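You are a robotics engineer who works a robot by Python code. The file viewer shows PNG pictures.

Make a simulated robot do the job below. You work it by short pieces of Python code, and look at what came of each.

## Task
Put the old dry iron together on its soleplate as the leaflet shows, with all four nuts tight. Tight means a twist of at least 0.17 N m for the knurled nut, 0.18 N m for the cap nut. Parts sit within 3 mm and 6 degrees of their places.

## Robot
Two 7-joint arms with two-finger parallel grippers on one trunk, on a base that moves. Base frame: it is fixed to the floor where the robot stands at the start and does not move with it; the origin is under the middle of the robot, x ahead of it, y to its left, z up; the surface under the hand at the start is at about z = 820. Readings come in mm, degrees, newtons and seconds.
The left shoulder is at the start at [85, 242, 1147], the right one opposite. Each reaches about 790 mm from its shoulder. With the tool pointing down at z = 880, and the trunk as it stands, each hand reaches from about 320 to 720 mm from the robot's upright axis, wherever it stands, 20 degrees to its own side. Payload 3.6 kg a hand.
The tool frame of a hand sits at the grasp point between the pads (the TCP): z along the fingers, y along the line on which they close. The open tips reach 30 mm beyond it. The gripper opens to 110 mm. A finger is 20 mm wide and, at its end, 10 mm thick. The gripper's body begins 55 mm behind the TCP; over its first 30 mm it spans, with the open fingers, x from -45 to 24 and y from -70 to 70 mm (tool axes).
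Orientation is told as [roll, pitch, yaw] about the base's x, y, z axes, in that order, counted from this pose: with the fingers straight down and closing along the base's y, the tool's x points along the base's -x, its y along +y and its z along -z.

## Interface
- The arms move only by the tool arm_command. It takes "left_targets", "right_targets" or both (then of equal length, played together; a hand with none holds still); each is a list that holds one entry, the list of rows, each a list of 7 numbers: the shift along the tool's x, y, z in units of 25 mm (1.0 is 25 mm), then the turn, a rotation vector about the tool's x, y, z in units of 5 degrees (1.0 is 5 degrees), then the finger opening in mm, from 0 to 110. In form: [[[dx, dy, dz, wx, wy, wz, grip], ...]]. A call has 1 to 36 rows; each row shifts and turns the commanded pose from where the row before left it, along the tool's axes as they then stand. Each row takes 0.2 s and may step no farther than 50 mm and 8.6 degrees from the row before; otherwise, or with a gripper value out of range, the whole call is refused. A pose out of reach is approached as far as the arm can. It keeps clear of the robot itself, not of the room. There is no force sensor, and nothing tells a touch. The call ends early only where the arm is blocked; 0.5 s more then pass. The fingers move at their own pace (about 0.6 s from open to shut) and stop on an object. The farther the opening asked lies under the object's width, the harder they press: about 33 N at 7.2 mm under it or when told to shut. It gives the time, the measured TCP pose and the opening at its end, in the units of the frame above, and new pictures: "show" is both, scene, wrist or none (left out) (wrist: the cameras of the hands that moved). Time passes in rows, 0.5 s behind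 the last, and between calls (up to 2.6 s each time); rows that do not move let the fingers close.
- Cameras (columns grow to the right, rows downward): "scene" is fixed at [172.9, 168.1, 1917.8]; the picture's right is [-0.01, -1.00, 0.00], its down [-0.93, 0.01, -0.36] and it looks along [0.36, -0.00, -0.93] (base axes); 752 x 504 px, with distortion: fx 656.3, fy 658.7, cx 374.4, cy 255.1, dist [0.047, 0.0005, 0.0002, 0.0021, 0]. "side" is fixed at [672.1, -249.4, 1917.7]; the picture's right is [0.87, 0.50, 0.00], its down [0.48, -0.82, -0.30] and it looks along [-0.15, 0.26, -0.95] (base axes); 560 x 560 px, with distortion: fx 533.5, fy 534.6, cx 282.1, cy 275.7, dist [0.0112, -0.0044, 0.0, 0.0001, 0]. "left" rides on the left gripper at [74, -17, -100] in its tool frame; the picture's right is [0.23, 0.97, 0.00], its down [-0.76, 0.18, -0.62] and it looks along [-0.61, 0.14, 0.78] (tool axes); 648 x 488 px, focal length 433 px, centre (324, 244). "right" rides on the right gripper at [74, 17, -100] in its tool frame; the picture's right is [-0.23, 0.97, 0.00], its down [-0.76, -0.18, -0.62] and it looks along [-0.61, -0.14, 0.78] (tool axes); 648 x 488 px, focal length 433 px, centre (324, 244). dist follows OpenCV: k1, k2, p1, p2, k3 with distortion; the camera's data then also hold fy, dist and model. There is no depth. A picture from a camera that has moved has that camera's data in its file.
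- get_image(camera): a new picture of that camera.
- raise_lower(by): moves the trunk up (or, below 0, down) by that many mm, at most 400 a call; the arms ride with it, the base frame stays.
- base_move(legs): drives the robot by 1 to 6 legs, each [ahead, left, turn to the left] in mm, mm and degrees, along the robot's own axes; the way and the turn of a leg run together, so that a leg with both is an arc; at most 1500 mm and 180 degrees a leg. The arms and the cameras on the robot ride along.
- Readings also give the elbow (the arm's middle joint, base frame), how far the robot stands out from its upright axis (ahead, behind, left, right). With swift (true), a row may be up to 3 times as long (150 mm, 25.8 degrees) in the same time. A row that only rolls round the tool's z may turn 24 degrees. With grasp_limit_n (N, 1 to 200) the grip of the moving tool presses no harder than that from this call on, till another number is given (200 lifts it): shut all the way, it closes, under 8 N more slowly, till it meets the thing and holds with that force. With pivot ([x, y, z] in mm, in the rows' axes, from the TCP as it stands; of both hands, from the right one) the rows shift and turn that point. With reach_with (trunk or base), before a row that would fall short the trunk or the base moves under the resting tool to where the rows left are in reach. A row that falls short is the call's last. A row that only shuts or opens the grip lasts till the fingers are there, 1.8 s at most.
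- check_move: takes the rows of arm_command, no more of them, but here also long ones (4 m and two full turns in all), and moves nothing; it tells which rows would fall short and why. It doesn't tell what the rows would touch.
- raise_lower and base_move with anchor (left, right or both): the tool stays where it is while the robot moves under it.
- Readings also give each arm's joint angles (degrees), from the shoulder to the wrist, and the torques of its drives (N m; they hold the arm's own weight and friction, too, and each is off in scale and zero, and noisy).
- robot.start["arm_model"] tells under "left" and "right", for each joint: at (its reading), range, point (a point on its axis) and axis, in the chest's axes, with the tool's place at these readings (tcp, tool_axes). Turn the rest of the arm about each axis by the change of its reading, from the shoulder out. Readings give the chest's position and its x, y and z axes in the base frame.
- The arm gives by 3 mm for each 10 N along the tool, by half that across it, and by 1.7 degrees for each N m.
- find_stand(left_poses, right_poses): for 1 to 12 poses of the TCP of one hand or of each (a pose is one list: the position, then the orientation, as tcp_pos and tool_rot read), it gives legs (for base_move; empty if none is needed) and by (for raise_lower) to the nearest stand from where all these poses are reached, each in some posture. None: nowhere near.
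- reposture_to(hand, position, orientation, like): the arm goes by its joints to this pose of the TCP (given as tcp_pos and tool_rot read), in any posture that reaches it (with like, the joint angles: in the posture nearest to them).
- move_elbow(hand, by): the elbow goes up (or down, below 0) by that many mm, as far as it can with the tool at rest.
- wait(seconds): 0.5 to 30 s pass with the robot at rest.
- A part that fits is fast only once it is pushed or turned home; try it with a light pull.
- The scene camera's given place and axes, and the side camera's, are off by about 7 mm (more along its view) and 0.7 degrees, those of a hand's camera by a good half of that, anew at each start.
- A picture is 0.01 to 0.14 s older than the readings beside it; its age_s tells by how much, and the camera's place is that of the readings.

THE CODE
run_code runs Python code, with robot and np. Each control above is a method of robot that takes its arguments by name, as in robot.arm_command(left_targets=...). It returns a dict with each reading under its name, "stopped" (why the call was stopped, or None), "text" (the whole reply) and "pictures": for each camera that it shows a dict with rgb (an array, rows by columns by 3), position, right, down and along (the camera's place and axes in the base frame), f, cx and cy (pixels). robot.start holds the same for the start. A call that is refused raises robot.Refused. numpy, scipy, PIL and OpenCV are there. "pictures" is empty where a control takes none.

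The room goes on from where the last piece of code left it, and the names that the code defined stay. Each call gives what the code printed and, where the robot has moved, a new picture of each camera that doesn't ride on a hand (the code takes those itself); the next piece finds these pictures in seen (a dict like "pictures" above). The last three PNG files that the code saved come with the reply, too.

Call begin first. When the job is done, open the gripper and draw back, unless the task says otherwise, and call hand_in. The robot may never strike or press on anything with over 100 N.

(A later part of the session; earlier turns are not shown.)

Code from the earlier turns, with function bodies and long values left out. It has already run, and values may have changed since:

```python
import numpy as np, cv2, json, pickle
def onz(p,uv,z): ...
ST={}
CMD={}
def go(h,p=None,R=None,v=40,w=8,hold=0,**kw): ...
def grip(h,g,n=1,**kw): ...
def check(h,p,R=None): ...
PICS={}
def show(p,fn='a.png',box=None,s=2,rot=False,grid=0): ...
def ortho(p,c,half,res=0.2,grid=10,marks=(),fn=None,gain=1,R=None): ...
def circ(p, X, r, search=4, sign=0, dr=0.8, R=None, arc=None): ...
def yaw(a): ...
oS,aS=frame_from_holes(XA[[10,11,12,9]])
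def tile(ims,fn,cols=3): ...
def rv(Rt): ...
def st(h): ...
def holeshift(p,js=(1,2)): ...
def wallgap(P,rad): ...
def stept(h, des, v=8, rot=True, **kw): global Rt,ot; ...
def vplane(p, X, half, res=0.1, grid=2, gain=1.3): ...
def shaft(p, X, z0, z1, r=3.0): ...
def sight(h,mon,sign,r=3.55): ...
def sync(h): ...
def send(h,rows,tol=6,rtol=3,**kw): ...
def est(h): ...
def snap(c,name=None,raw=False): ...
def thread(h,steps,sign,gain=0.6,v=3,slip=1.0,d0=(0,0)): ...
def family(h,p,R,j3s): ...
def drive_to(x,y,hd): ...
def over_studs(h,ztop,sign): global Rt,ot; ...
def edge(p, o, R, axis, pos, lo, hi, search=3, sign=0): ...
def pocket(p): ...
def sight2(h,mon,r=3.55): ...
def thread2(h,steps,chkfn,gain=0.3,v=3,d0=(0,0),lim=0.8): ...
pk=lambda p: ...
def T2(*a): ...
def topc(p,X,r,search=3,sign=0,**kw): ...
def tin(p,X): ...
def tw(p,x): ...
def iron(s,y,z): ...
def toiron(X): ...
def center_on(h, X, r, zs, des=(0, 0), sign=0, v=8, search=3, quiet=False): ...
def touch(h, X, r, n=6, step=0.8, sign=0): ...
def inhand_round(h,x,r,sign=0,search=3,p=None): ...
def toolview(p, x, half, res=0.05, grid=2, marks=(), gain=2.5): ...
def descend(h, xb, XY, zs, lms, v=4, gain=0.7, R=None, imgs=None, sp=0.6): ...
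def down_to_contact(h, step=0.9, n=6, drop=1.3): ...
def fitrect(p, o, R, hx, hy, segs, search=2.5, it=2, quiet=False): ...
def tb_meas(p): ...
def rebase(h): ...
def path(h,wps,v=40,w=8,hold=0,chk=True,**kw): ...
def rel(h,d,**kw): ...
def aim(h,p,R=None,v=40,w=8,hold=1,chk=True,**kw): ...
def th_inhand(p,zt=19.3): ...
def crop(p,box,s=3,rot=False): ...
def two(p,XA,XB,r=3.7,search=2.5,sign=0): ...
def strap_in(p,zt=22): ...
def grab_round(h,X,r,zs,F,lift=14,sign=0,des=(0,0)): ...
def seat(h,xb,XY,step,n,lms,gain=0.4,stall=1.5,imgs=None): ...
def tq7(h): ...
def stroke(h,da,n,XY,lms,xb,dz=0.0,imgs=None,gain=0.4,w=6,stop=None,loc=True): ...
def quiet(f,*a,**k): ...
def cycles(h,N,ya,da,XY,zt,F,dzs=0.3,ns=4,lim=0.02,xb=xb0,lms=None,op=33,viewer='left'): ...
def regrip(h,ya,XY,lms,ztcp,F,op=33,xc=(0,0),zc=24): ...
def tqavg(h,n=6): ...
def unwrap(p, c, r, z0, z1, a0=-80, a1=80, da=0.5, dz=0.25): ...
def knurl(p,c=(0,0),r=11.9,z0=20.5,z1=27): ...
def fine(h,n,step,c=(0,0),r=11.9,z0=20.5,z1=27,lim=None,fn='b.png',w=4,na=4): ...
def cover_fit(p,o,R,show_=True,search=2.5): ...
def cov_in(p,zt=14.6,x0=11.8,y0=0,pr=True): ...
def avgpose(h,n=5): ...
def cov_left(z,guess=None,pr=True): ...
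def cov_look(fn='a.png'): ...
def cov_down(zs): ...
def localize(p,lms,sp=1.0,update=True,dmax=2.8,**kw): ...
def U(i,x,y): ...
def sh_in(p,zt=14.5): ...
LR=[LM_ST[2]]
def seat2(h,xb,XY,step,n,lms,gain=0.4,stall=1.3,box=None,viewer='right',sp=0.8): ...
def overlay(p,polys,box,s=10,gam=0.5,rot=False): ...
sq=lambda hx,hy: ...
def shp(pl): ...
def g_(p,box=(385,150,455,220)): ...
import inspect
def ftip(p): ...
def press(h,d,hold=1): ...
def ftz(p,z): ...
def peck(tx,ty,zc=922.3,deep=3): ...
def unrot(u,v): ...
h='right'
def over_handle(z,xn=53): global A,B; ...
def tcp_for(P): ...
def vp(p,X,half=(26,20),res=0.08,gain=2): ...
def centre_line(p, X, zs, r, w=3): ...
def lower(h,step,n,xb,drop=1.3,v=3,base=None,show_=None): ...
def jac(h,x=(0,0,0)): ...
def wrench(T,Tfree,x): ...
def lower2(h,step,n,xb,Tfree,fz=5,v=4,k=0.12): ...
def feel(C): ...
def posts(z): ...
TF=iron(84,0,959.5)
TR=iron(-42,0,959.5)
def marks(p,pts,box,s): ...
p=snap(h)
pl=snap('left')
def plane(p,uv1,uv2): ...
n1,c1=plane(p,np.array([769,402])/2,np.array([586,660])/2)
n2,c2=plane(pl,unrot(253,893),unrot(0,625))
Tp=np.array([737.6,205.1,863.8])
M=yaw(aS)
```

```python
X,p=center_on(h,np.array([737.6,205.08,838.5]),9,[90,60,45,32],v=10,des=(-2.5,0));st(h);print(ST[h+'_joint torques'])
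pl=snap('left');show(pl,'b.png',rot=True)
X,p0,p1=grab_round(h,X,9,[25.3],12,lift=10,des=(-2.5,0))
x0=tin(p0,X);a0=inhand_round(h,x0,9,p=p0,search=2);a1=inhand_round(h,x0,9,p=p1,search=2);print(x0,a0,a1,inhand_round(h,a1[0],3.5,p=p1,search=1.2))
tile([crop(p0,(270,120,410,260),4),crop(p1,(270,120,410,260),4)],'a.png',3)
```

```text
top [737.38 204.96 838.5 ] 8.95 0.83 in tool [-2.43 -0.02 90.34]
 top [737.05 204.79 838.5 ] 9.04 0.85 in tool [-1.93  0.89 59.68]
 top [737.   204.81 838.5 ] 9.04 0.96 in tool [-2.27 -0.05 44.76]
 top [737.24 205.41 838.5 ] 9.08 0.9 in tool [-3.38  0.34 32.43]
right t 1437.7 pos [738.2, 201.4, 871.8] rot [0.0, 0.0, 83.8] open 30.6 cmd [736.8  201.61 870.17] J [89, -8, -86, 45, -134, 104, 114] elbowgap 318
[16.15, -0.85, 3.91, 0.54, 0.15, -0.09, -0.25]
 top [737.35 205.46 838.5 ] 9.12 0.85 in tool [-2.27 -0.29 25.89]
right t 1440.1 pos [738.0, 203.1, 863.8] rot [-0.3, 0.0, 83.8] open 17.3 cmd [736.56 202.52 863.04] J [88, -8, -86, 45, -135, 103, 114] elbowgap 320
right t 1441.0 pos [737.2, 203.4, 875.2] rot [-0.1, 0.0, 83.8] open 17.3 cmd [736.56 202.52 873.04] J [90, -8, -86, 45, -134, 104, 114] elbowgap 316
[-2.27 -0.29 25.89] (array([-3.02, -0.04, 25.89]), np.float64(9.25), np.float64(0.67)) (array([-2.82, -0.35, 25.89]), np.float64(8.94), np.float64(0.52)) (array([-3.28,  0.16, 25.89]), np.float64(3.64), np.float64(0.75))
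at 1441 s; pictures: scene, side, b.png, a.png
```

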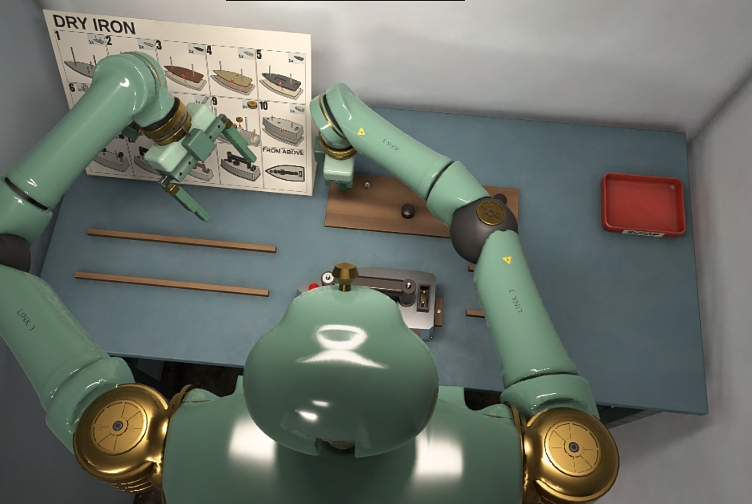

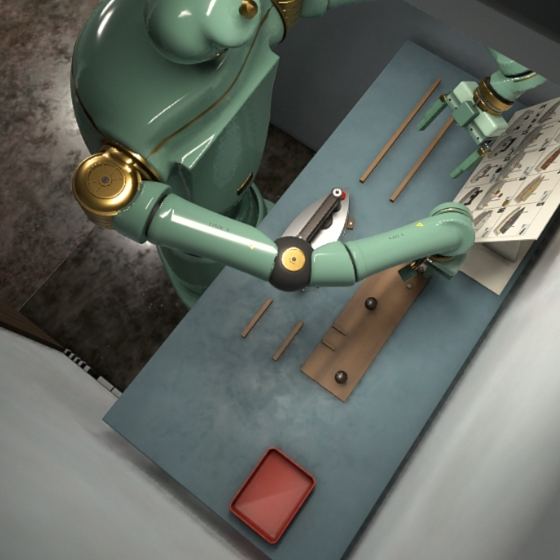

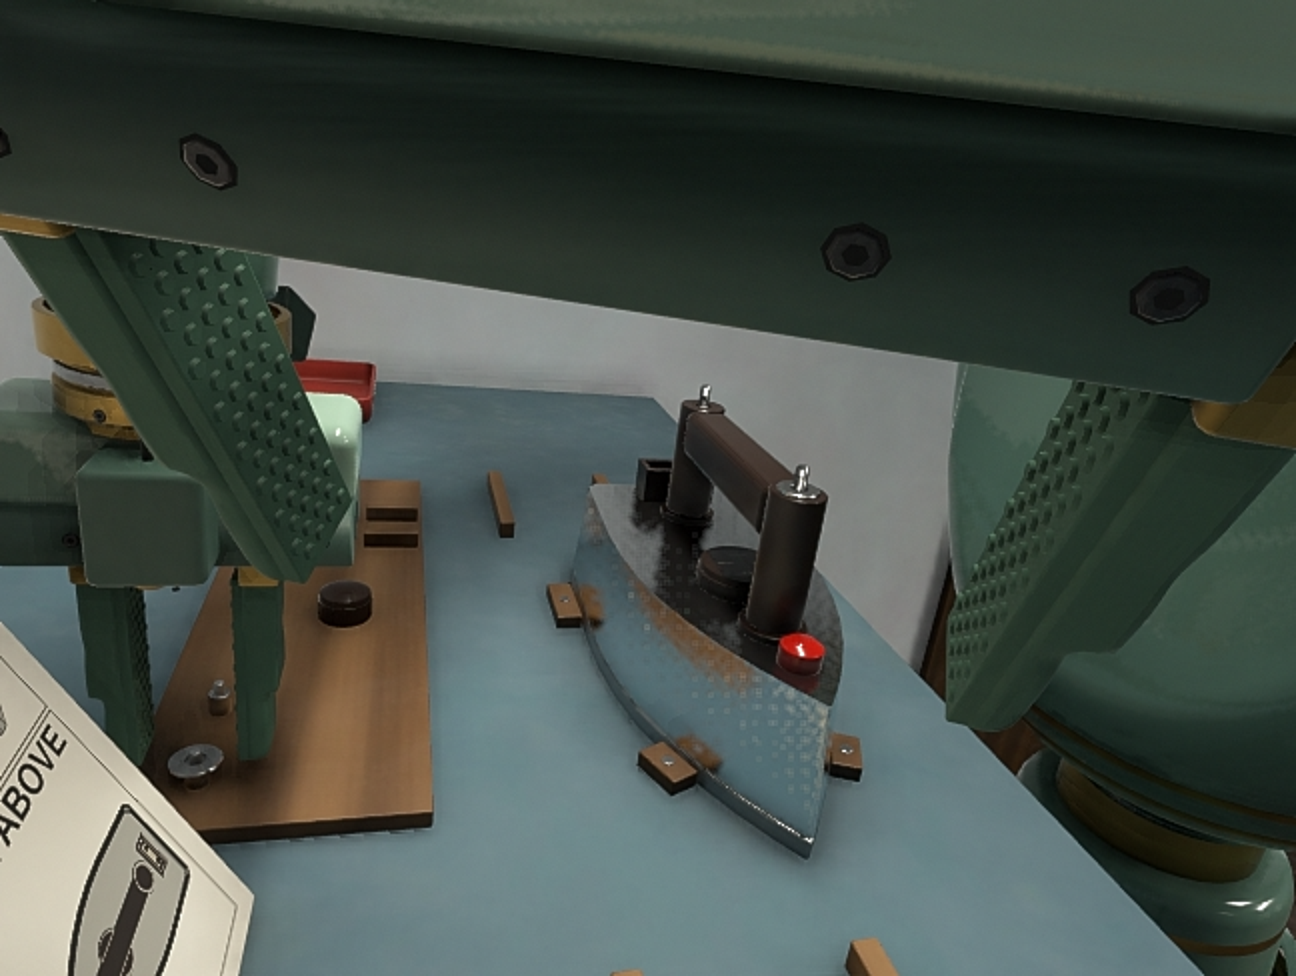

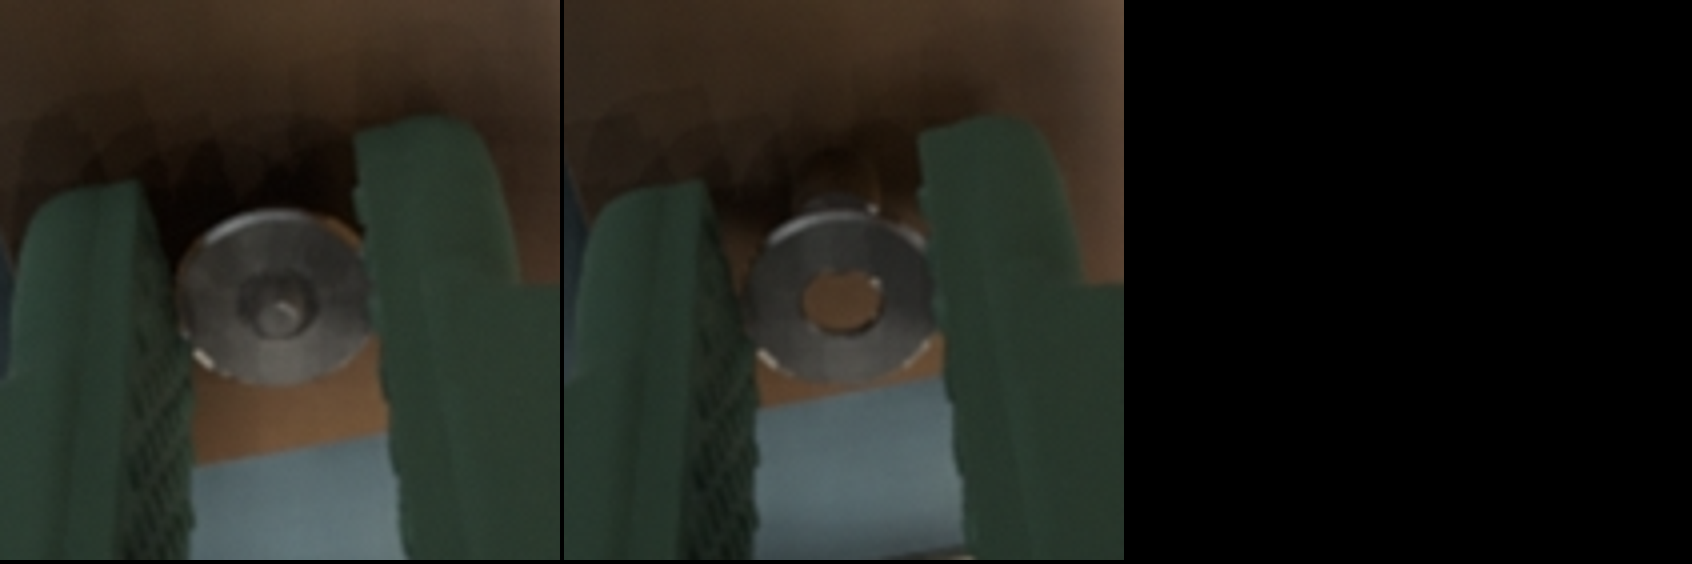

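```python
go(h,CMD[h][0]+[-4,-25,30],v=15,hold=0,chk=False)
aim(h,[680,130,1015],yaw(aS),v=30,w=6)
drive_to(115,176,-3.3)
xw=np.array([-2.6,0,25.2])
aim(h,TR+[0,0,30]-yaw(aS)@xw,yaw(aS),v=25,w=6);st(h)
p=snap(h);a=inhand_round(h,xw,9,p=p,search=2);print(a,inhand_round(h,xw,3.5,p=p,search=1.2))
Y,r_,q_=topc(p,TR,2.0,search=2);print(Y-TR,r_,q_,tin(p,Y))
Y2,r_,q_=topc(p,TR-[0,0,10.5],11.8,search=3);print(Y2-TR,r_,q_,tin(p,Y2))
tile([crop(p,(250,70,430,250),5),ortho(p,TR,16,0.04,2,gain=1.5)],'a.png',2)
```

```text
None [113.7, 174.2, -3.2] [593.0, 285.0, 544.0, 351.0]
left t 1445.0 pos [617.2, 373.7, 1015.2] rot [-0.2, -32.2, -122.1] open 110.1 cmd [ 617.2  373.7 1015.2] J [92, 52, -72, 92, 155, -116, -37] elbowgap 102
right t 1445.0 pos [640.5, 111.9, 1013.6] rot [0.2, 0.0, 83.8] open 17.3 cmd [ 640.5  111.9 1013.6] J [102, 13, -82, 82, -131, 122, 119] elbowgap 251
right t 1446.8 pos [498.7, 96.0, 1013.8] rot [0.1, -0.1, 83.8] open 17.3 cmd [ 498.67   95.23 1014.7 ] J [98, 24, -77, 118, -131, 127, 143] elbowgap 192
(array([-2.73, -0.04, 25.2 ]), np.float64(8.96), np.float64(0.69)) (array([-2.93, -0.07, 25.2 ]), np.float64(3.72), np.float64(0.9))
[1.04 0.3  0.  ] 2.15 1.0 [-2.27 -1.13 54.43]
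[  0.76  -0.6  -10.5 ] 11.84 0.48 [-1.33 -0.96 64.93]
at 1447 s; pictures: scene, side, a.png
```

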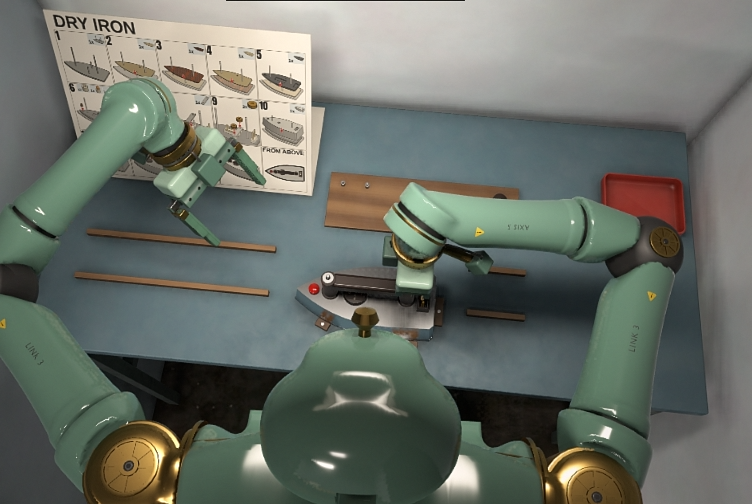

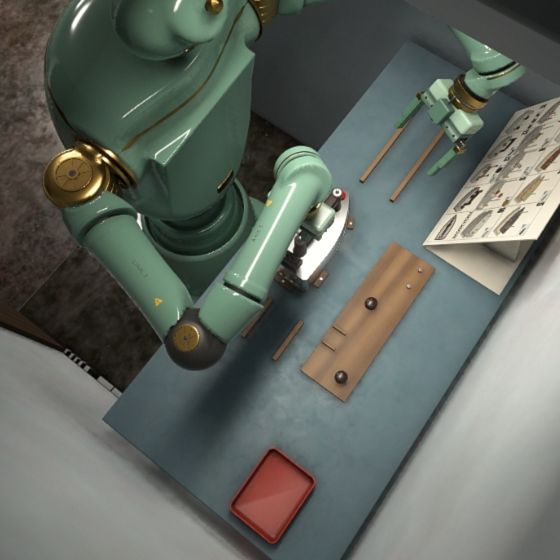

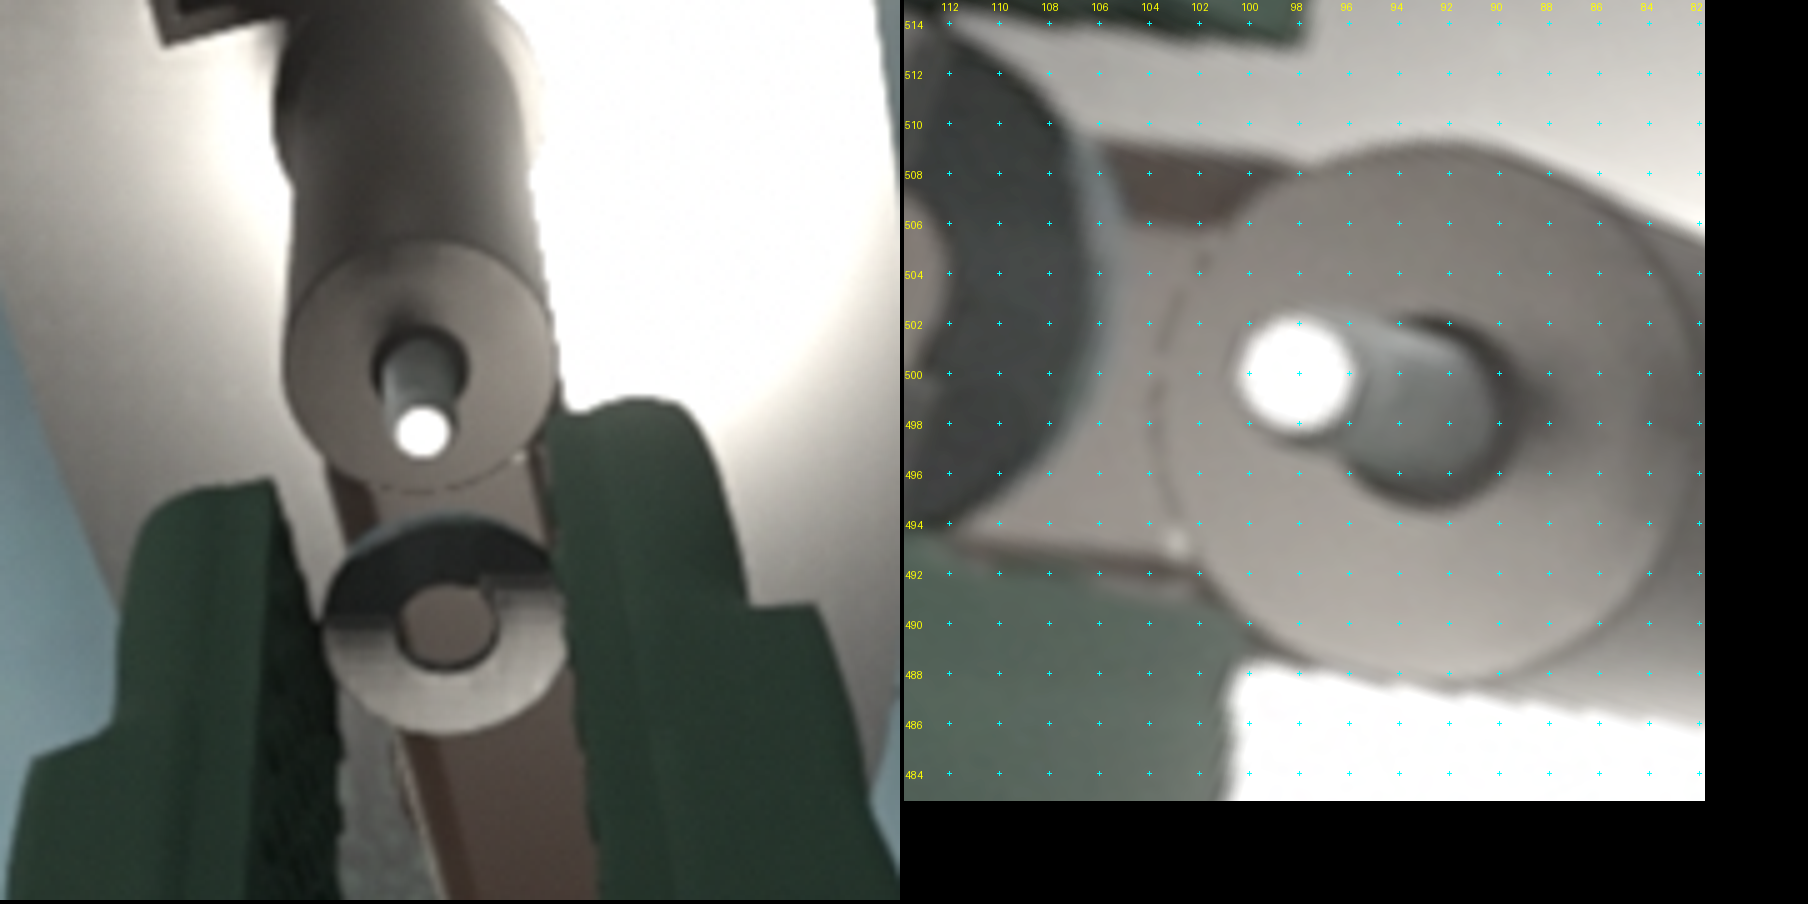

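```python
xw=np.array([-2.8,-0.05,25.2])
localize(p,LR,sp=1.0,search=2.5)
imgs=[]
descend(h,xw,TR,[984,980],LR,v=6,imgs=imgs)
descend(h,xw,TR,[972,964.5],[],v=6,imgs=imgs)
p=imgs[-1];pl=snap('left');cur=tw(p,xw)
tile([marks(p,[(np.r_[cur[:2],959.5],'red'),(cur,'yellow')],(290,140,390,240),8),vplane(pl,TR,(16,22),0.05,2,gain=1.7)[0]],'a.png',2)
```

```text
localize n 1 d [-0.99 -0.2  -0.21] [-0.  0.  0.] px 0.03
 z 984.1 (asked 984.0) n1 xy off [-0.23  0.43] tq [12.18, 0.37, 5.63, -0.07]
 localize: nothing seen
 localize: nothing seen
 z 979.9 (asked 980.0) n0 xy off [0.14 0.08] tq [11.78, 0.57, 5.99, 0.08]
 localize: nothing seen
 localize: nothing seen
 z 972.4 (asked 972.0) n0 xy off [0.05 0.06] tq [12.07, 0.43, 6.15, -0.02]
 localize: nothing seen
 localize: nothing seen
 z 964.7 (asked 964.5) n0 xy off [ 0.09 -0.31] tq [11.51, 0.14, 5.52, -0.63]
at 1450 s; pictures: scene, side, a.png
```

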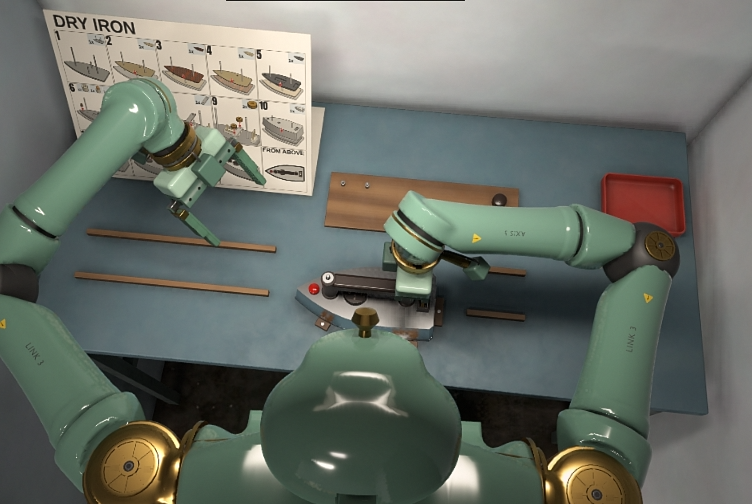

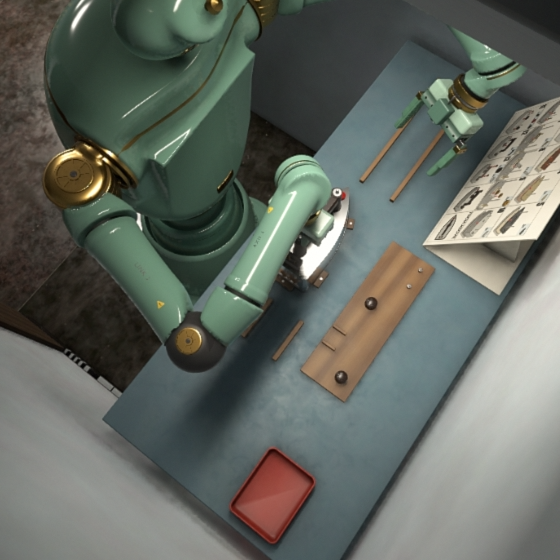

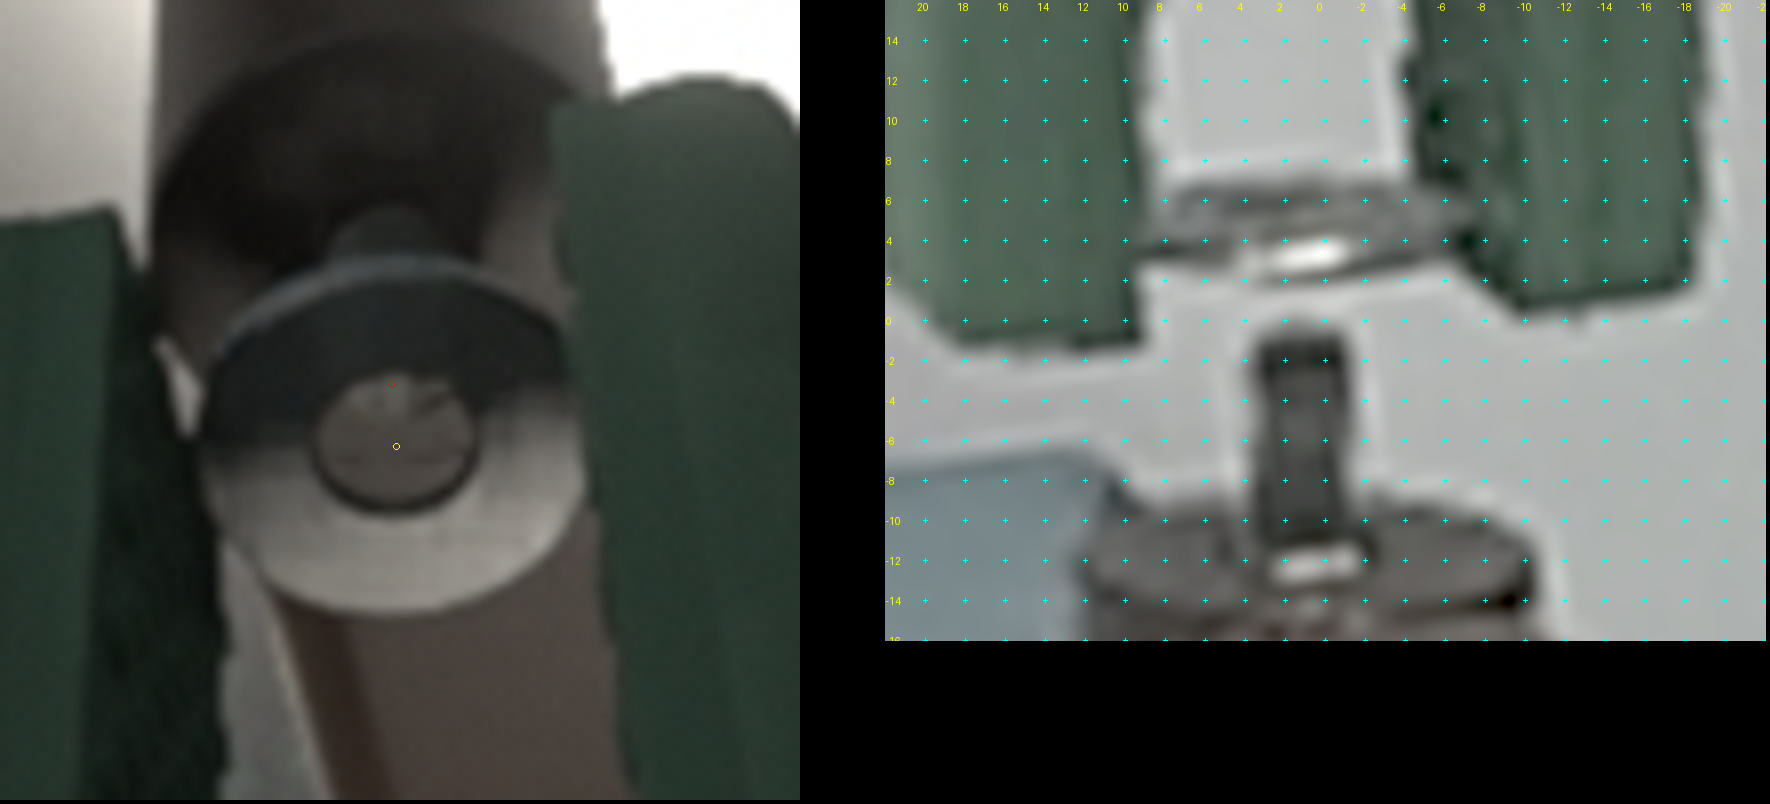

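```python
go(h,CMD[h][0]+np.array([0.35,0,0]),v=3,hold=0,chk=False)
ims=[];ims2=[]
for k in range(6):
    go(h,CMD[h][0]+[0,0,-1.8],v=3,hold=1,chk=False);p=snap(h);pl=snap('left')
    a=inhand_round(h,xw,9,p=p,search=1.5)
    print(np.round(tw(p,xw),1),a,ST[h+'_joint torques'])
    ims.append(crop(p,(300,158,380,233),4));ims2.append(vplane(pl,TR-[0,0,4],(12,16),0.1,2,gain=1.7)[0])
    if a[2]>0.5 and abs(a[0][0]-xw[0])>0.7: print('shifted');break
tile(ims+ims2,'a.png',len(ims))
```

```text
[499.   97.7 963.2] (array([-2.51, -0.33, 25.2 ]), np.float64(9.17), np.float64(0.54)) [11.63, 0.89, 5.76, -0.5, 0.01, -0.23, -0.24]
[499.4  98.1 961.6] (array([-2.49, -0.33, 25.2 ]), np.float64(9.22), np.float64(0.54)) [11.63, 1.07, 6.04, 0.23, 0.03, -0.24, -0.25]
[499.3  97.9 959.6] (array([-2.48, -0.29, 25.2 ]), np.float64(9.24), np.float64(0.62)) [12.49, 0.32, 5.5, -0.08, 0.02, -0.15, -0.23]
[499.3  98.3 957.5] (array([-2.46, -0.2 , 25.2 ]), np.float64(9.23), np.float64(0.65)) [11.99, 0.64, 6.13, 0.39, 0.03, -0.14, -0.21]
[499.6  98.5 955.8] (array([-2.53, -0.28, 25.2 ]), np.float64(9.19), np.float64(0.6)) [12.62, 0.62, 5.92, 0.18, 0.02, -0.26, -0.22]
[499.8  98.4 954.2] (array([-2.55, -0.29, 25.2 ]), np.float64(9.15), np.float64(0.58)) [12.11, 0.94, 5.95, -0.6, -0.21, -0.32, -0.24]
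at 1453 s; pictures: scene, side, a.png
```

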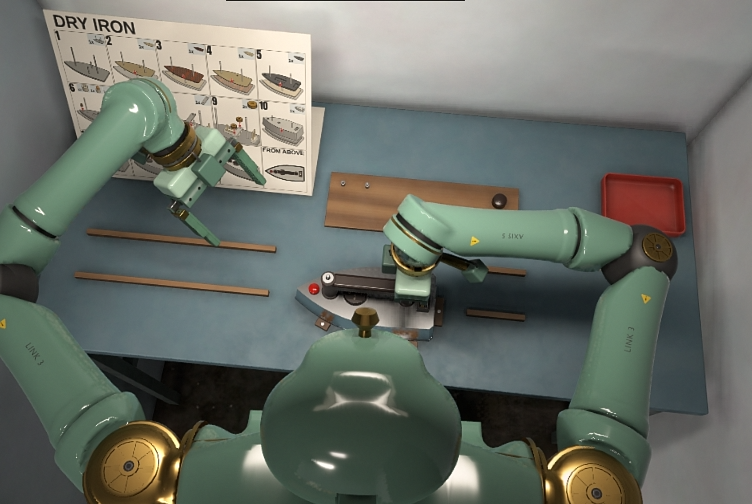

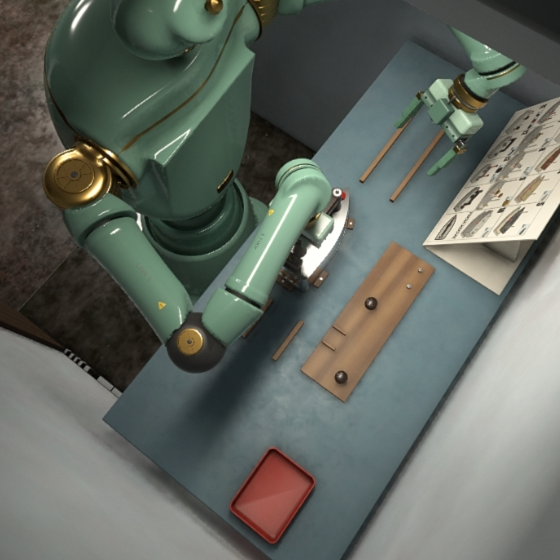

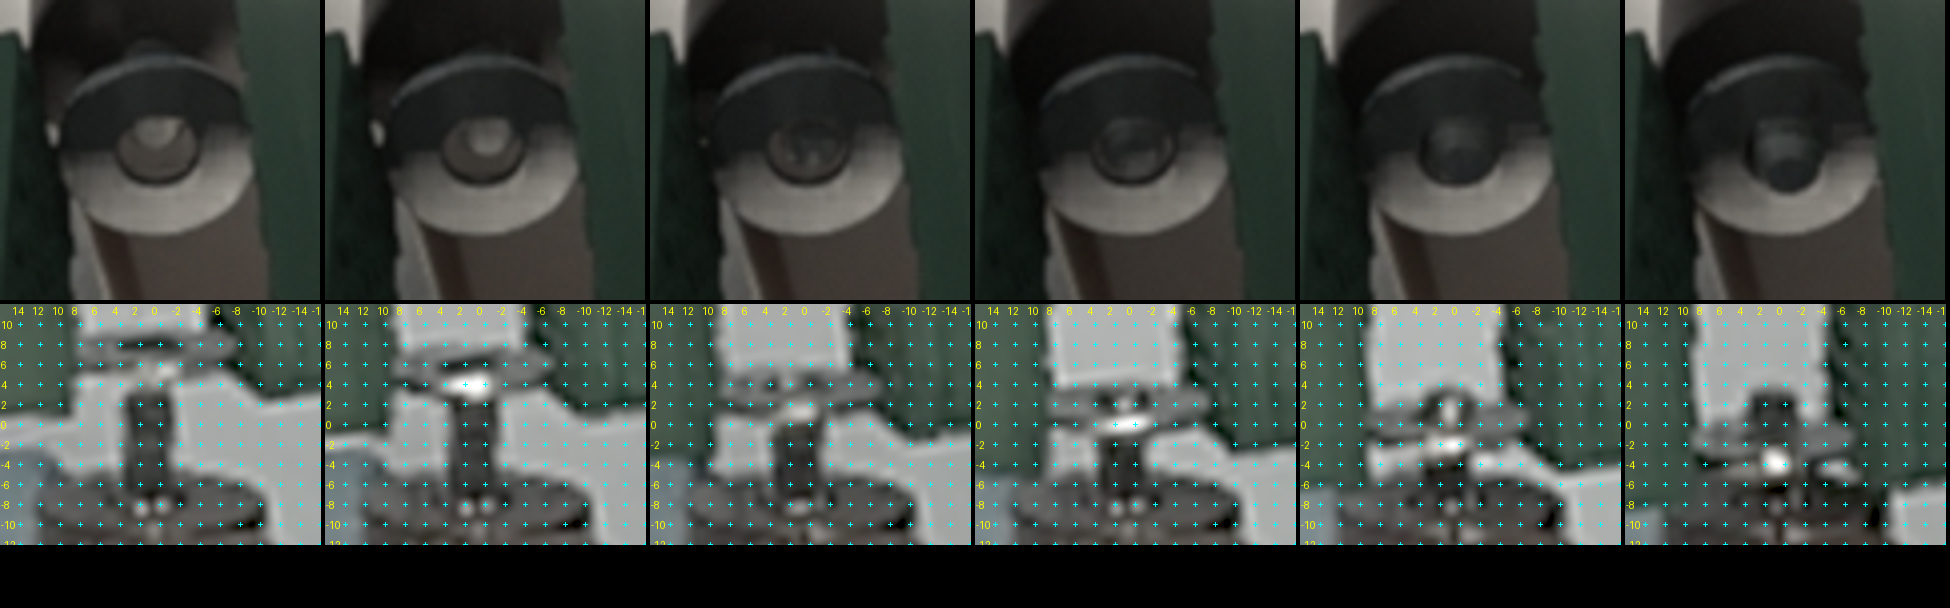

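```python
go(h,CMD[h][0]+np.array([-0.3,-0.2,-1.3]),v=3,hold=1,chk=False);print(ST[h+'_joint torques'])
grip(h,30,2)
rel(h,[0,0,14],v=6,hold=1,chk=False)
p=snap(h);pl=snap('left')
tile([crop(p,(280,110,400,230),6),vplane(pl,TR-[0,0,6],(16,22),0.05,2,gain=1.7)[0]],'a.png',2)
rel(h,[0,0,25],v=15,hold=0,chk=False)
grip(h,42,1)
c1=np.array([679,86,842.]);c2=np.array([697.5,-81.2,842.])
aim(h,[620,90,1015],yaw(aS),v=30,w=6)
aim(h,[679,86,915],yaw(aS),v=30,w=6);st(h)
p=snap(h,'c0');pl=snap('left')
tile([crop(p,(260,70,410,220),5),vplane(pl,c1-[0,0,6],(18,22),0.05,2,gain=2)[0]],'b.png',2)
```

```text
[12.01, 0.78, 5.56, 0.3, 0.09, -0.1, -0.21]
right t 1459.9 pos [678.5, 85.1, 913.7] rot [0.1, 0.0, 83.8] open 42.2 cmd [679.43  85.04 914.29] J [93, 14, -86, 72, -133, 110, 116] elbowgap 246
at 1460 s; pictures: scene, side, a.png, b.png
```

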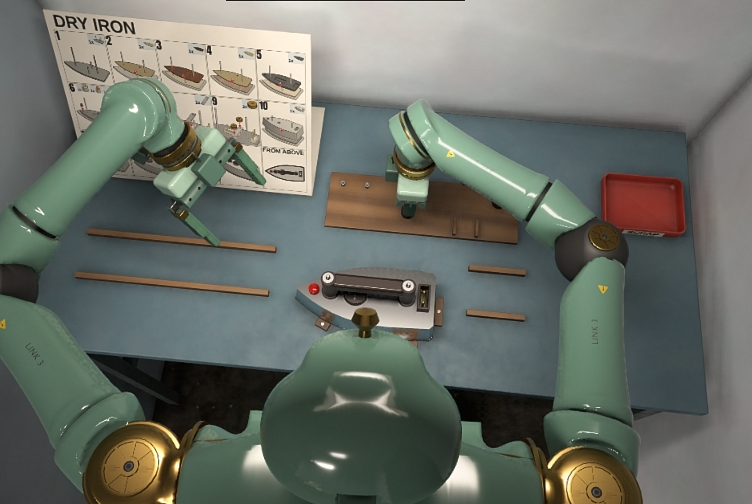

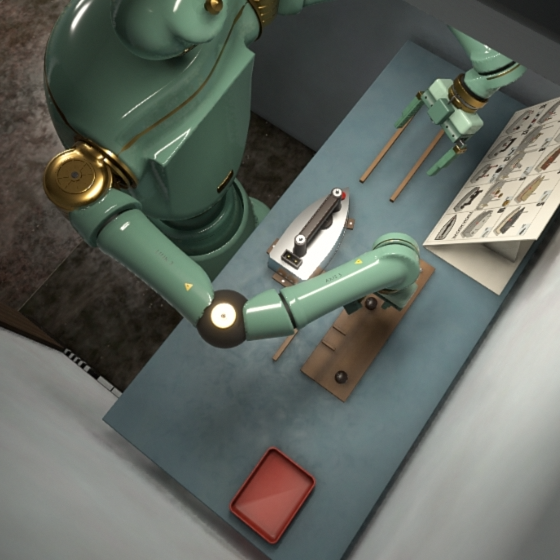

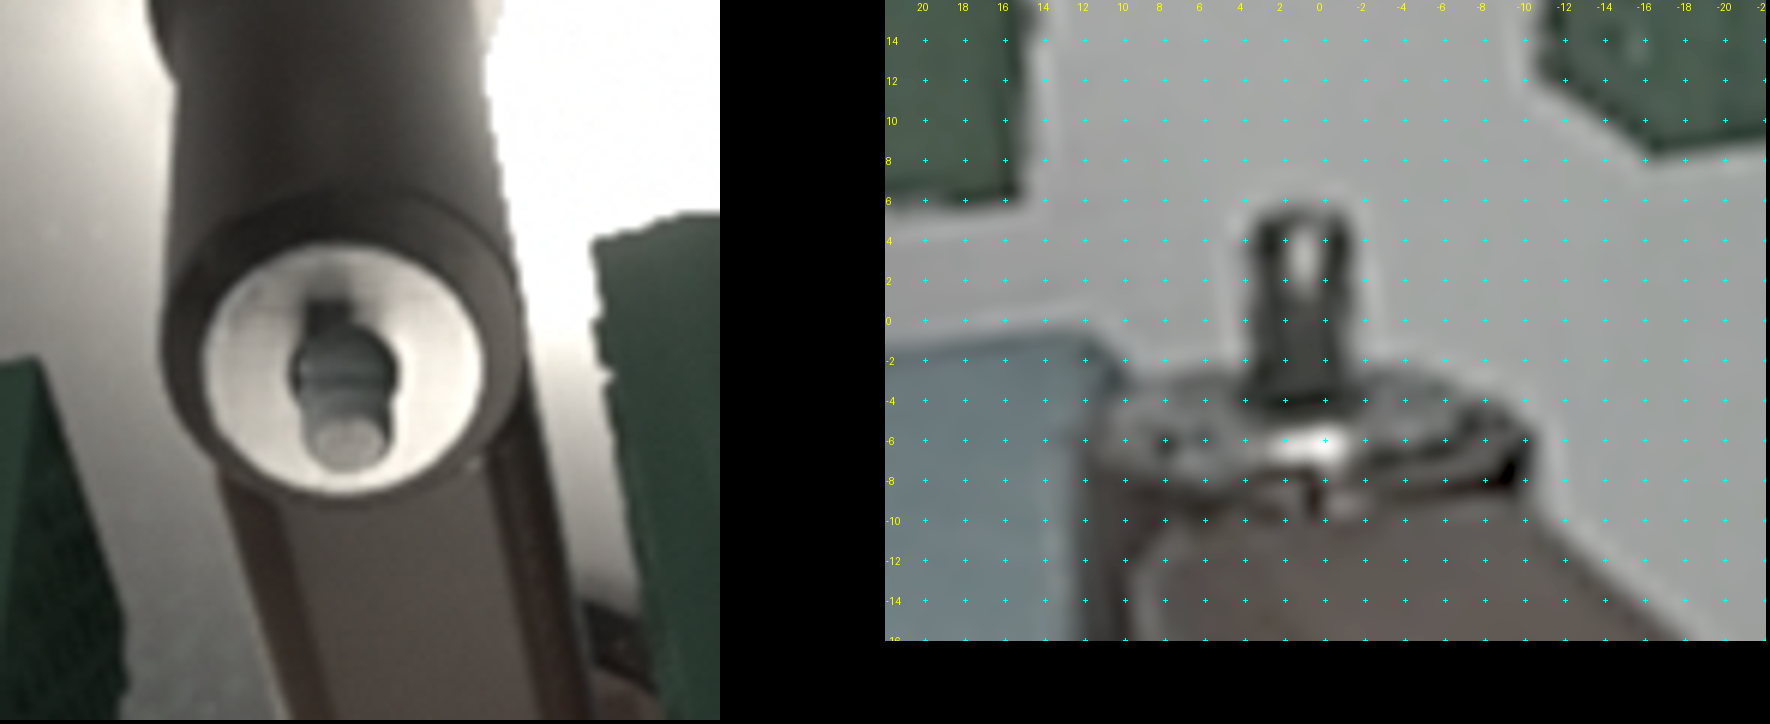

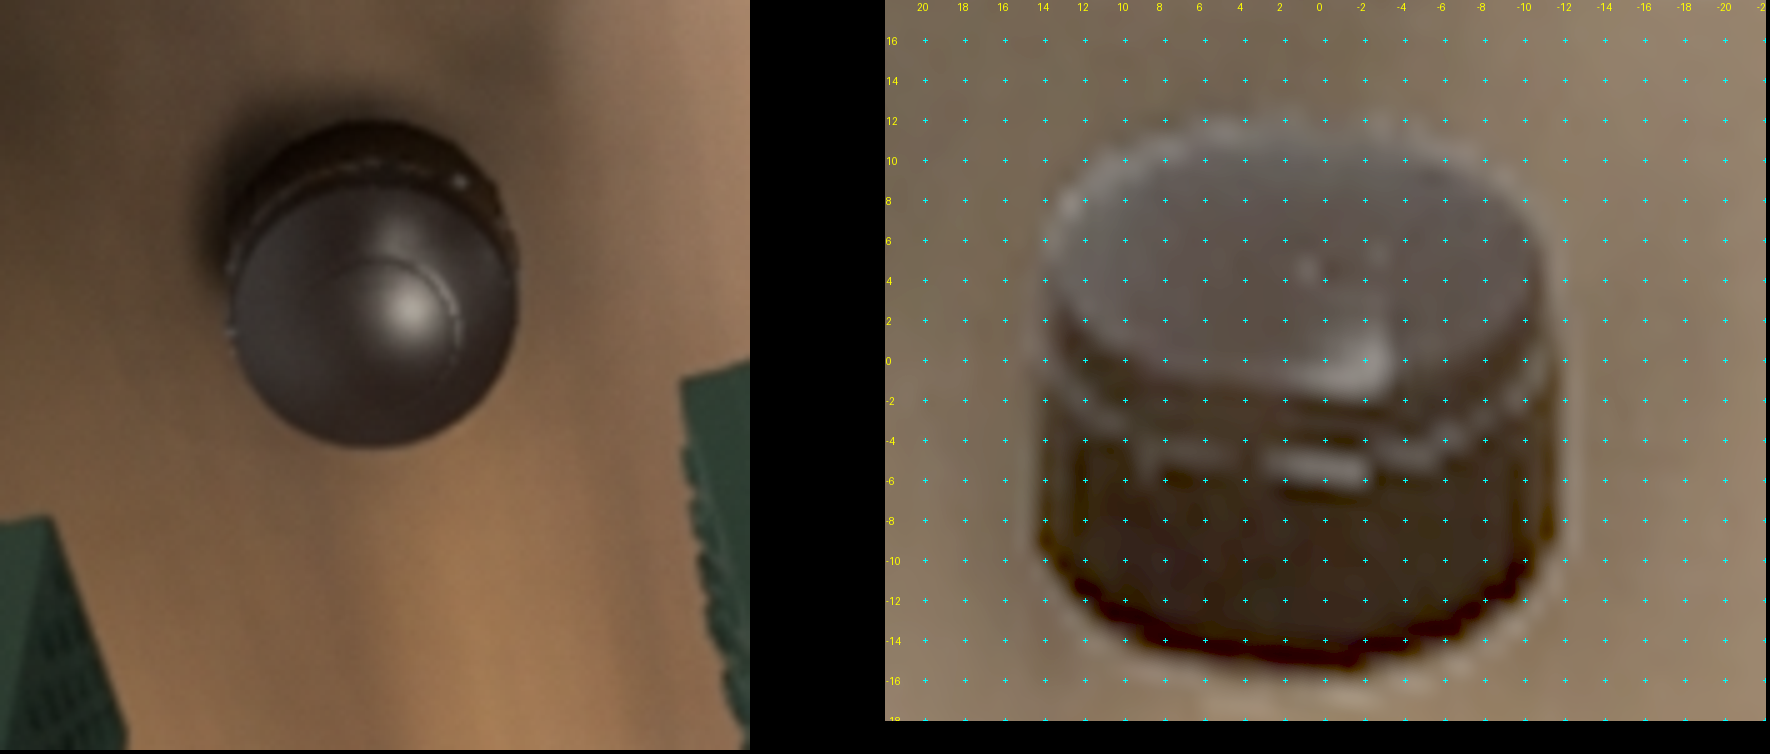

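```python
import linecache
ks=[k for k in linecache.cache if str(k).startswith('code')]
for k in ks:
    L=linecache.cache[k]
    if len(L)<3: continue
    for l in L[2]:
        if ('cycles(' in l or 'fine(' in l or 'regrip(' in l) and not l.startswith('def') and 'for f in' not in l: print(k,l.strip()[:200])
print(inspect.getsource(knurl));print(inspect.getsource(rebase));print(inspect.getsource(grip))
for z in (840.5,841.5,842.5): print(topc(p,np.r_[c1[:2],z],12.3,search=3))
```

```text
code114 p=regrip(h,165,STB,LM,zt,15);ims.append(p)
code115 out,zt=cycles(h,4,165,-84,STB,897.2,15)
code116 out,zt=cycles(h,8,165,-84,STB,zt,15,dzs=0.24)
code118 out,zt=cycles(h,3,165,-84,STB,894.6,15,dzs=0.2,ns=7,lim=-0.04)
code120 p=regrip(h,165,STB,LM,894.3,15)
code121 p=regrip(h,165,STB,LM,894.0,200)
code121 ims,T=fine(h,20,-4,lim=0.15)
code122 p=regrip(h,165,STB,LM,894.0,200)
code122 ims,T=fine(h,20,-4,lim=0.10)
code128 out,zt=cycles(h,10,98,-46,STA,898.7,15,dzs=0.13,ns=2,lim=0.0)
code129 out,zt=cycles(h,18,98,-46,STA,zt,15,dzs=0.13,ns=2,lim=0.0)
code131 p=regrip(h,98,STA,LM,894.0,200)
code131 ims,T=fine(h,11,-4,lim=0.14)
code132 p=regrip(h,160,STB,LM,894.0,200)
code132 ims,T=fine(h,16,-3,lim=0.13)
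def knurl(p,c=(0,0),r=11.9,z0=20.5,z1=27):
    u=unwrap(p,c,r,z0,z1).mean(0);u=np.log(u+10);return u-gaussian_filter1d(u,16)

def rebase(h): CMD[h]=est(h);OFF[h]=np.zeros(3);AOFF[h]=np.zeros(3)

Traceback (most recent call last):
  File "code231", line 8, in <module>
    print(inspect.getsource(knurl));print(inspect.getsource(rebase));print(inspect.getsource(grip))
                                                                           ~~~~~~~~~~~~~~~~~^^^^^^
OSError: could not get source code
at 1460 s; pictures: none, as the robot has not moved
```

```python
pa=PICS['c0']
aim(h,[679,86,880],yaw(aS),v=12,chk=False);pb=snap(h)
for z in (839.5,840.5,841.5,842.5): print(topc(pa,np.r_[c1[:2],z],12.3,search=2.5),topc(pb,np.r_[c1[:2],z],12.3,search=2.5))
for z in (828.3,): print(circ(pa,np.r_[c1[:2],z],12.9,search=2,arc=(200,320)),circ(pb,np.r_[c1[:2],z],12.9,search=2,arc=(200,320)))
tile([ortho(q,np.r_[c1[:2],841],20,0.05,2,gain=2) for q in (pa,pb)],'a.png',2)
```

```text
(array([679.32,  87.34, 839.5 ]), np.float64(12.38), np.float64(0.9)) (array([679.19,  87.87, 839.5 ]), np.float64(12.43), np.float64(0.81))
(array([679.21,  86.94, 840.5 ]), np.float64(12.33), np.float64(0.88)) (array([679.05,  87.32, 840.5 ]), np.float64(12.33), np.float64(0.83))
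(array([679.09,  86.49, 841.5 ]), np.float64(12.26), np.float64(0.9)) (array([678.89,  86.77, 841.5 ]), np.float64(12.26), np.float64(0.81))
(array([678.97,  86.04, 842.5 ]), np.float64(12.18), np.float64(0.9)) (array([678.77,  86.23, 842.5 ]), np.float64(12.16), np.float64(0.83))
(array([679.05,  86.28, 828.3 ]), np.float64(12.960860885965252), np.float64(0.875)) (array([678.97,  86.68, 828.3 ]), np.float64(13.088833152609894), np.float64(0.925))
at 1461 s; pictures: scene, side, a.png
```

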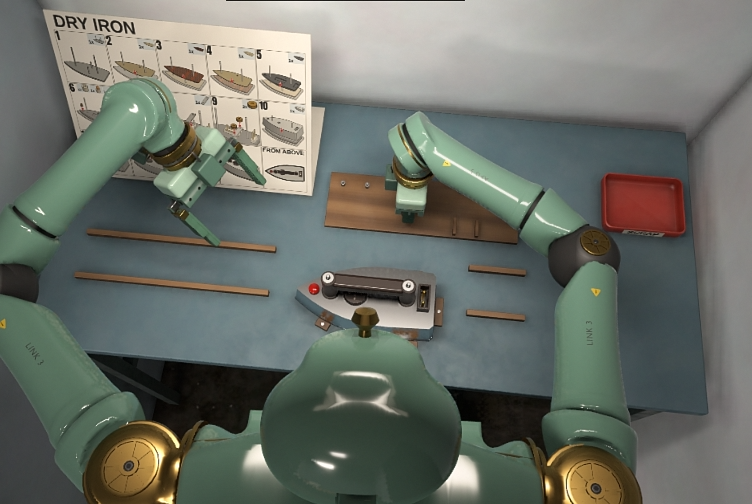

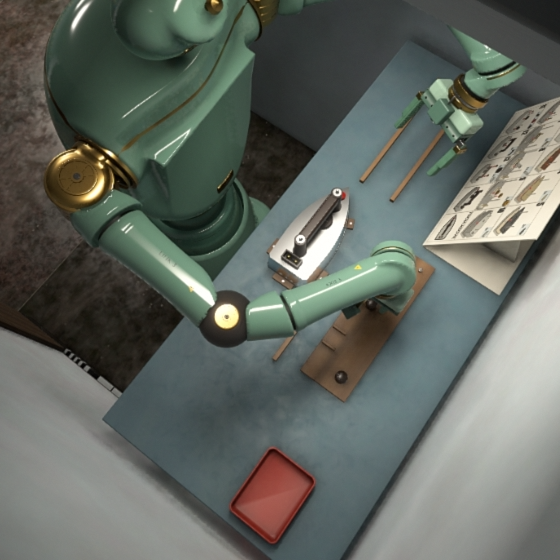

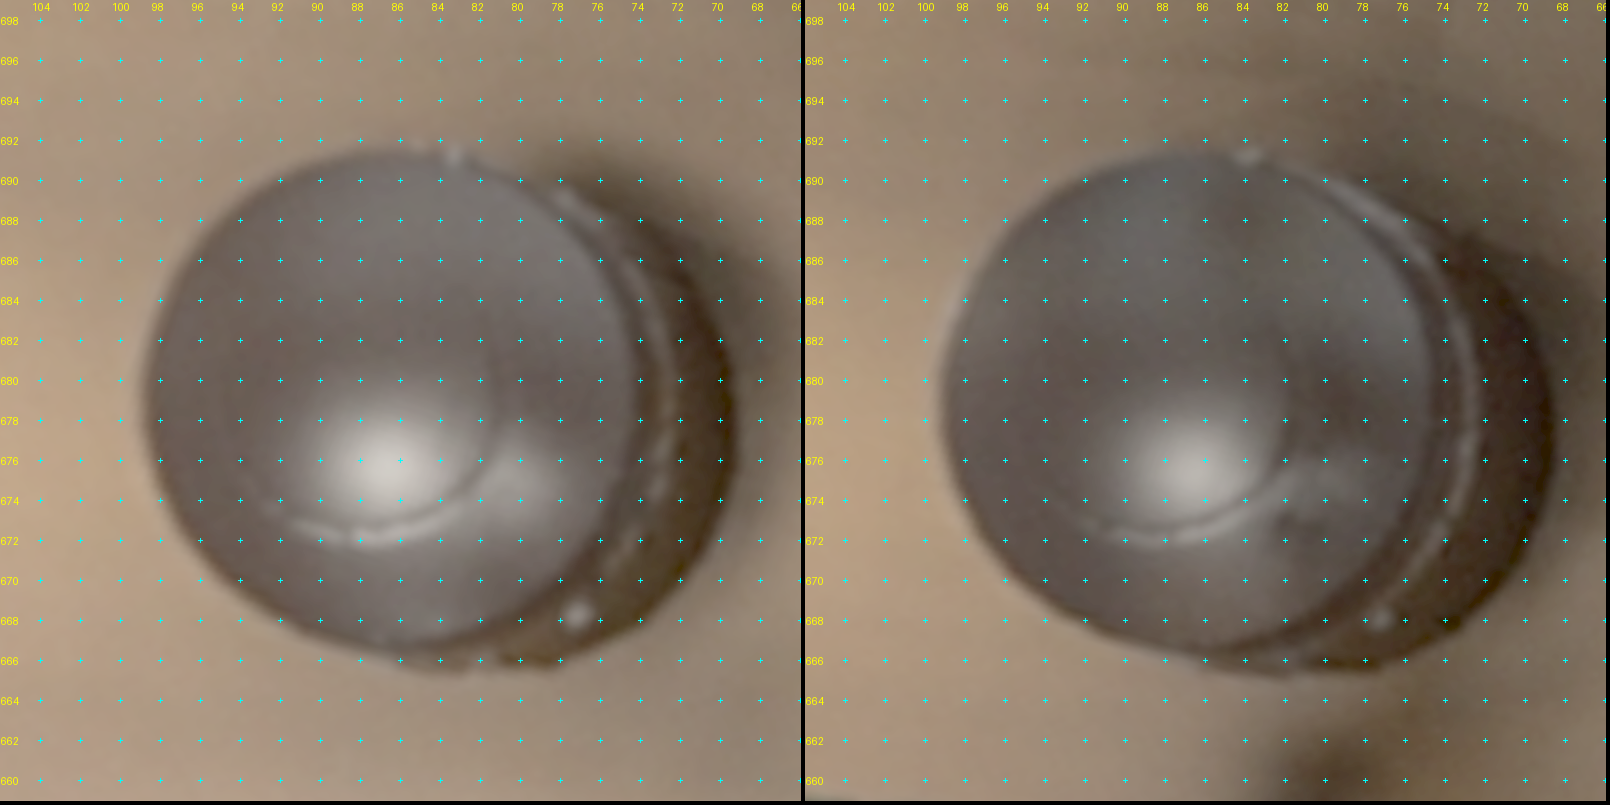

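```python
X,p0,p1=grab_round(h,np.array([678.9,86.7,841.7]),12.25,[28,18.2],15,lift=12)
x0=tin(p0,X);a0=inhand_round(h,x0,12.25,p=p0,search=2);a1=inhand_round(h,x0,12.25,p=p1,search=2);print(x0,a0,a1)
pl=snap('left')
tile([crop(p0,(270,120,410,260),4),crop(p1,(270,120,410,260),4),vplane(pl,np.array([679,86.5,845]),(22,26),0.078,2,gain=1.5)[0]],'a.png',3)
```

```text
top [679.39  86.2  841.7 ] 12.31 0.77 in tool [ 0.32 -0.54 27.74]
 top [678.59  86.77 841.7 ] 12.2 0.65 in tool [-0.19  0.94 18.14]
[-0.19  0.28 17.93]
right t 1464.3 pos [678.7, 86.4, 859.6] rot [-0.3, 0.0, 83.8] open 25.3 cmd [679.34  86.28 860.01] J [87, 12, -86, 70, -135, 104, 118] elbowgap 252
right t 1465.5 pos [678.5, 86.9, 872.3] rot [-0.2, 0.0, 83.8] open 25.3 cmd [679.34  86.28 872.01] J [88, 13, -86, 71, -135, 105, 118] elbowgap 251
[-0.19  0.28 17.93] (array([ 0.09,  0.06, 17.93]), np.float64(12.23), np.float64(0.67)) (array([ 0.27, -0.02, 17.93]), np.float64(12.39), np.float64(0.65))
at 1466 s; pictures: scene, side, a.png
```

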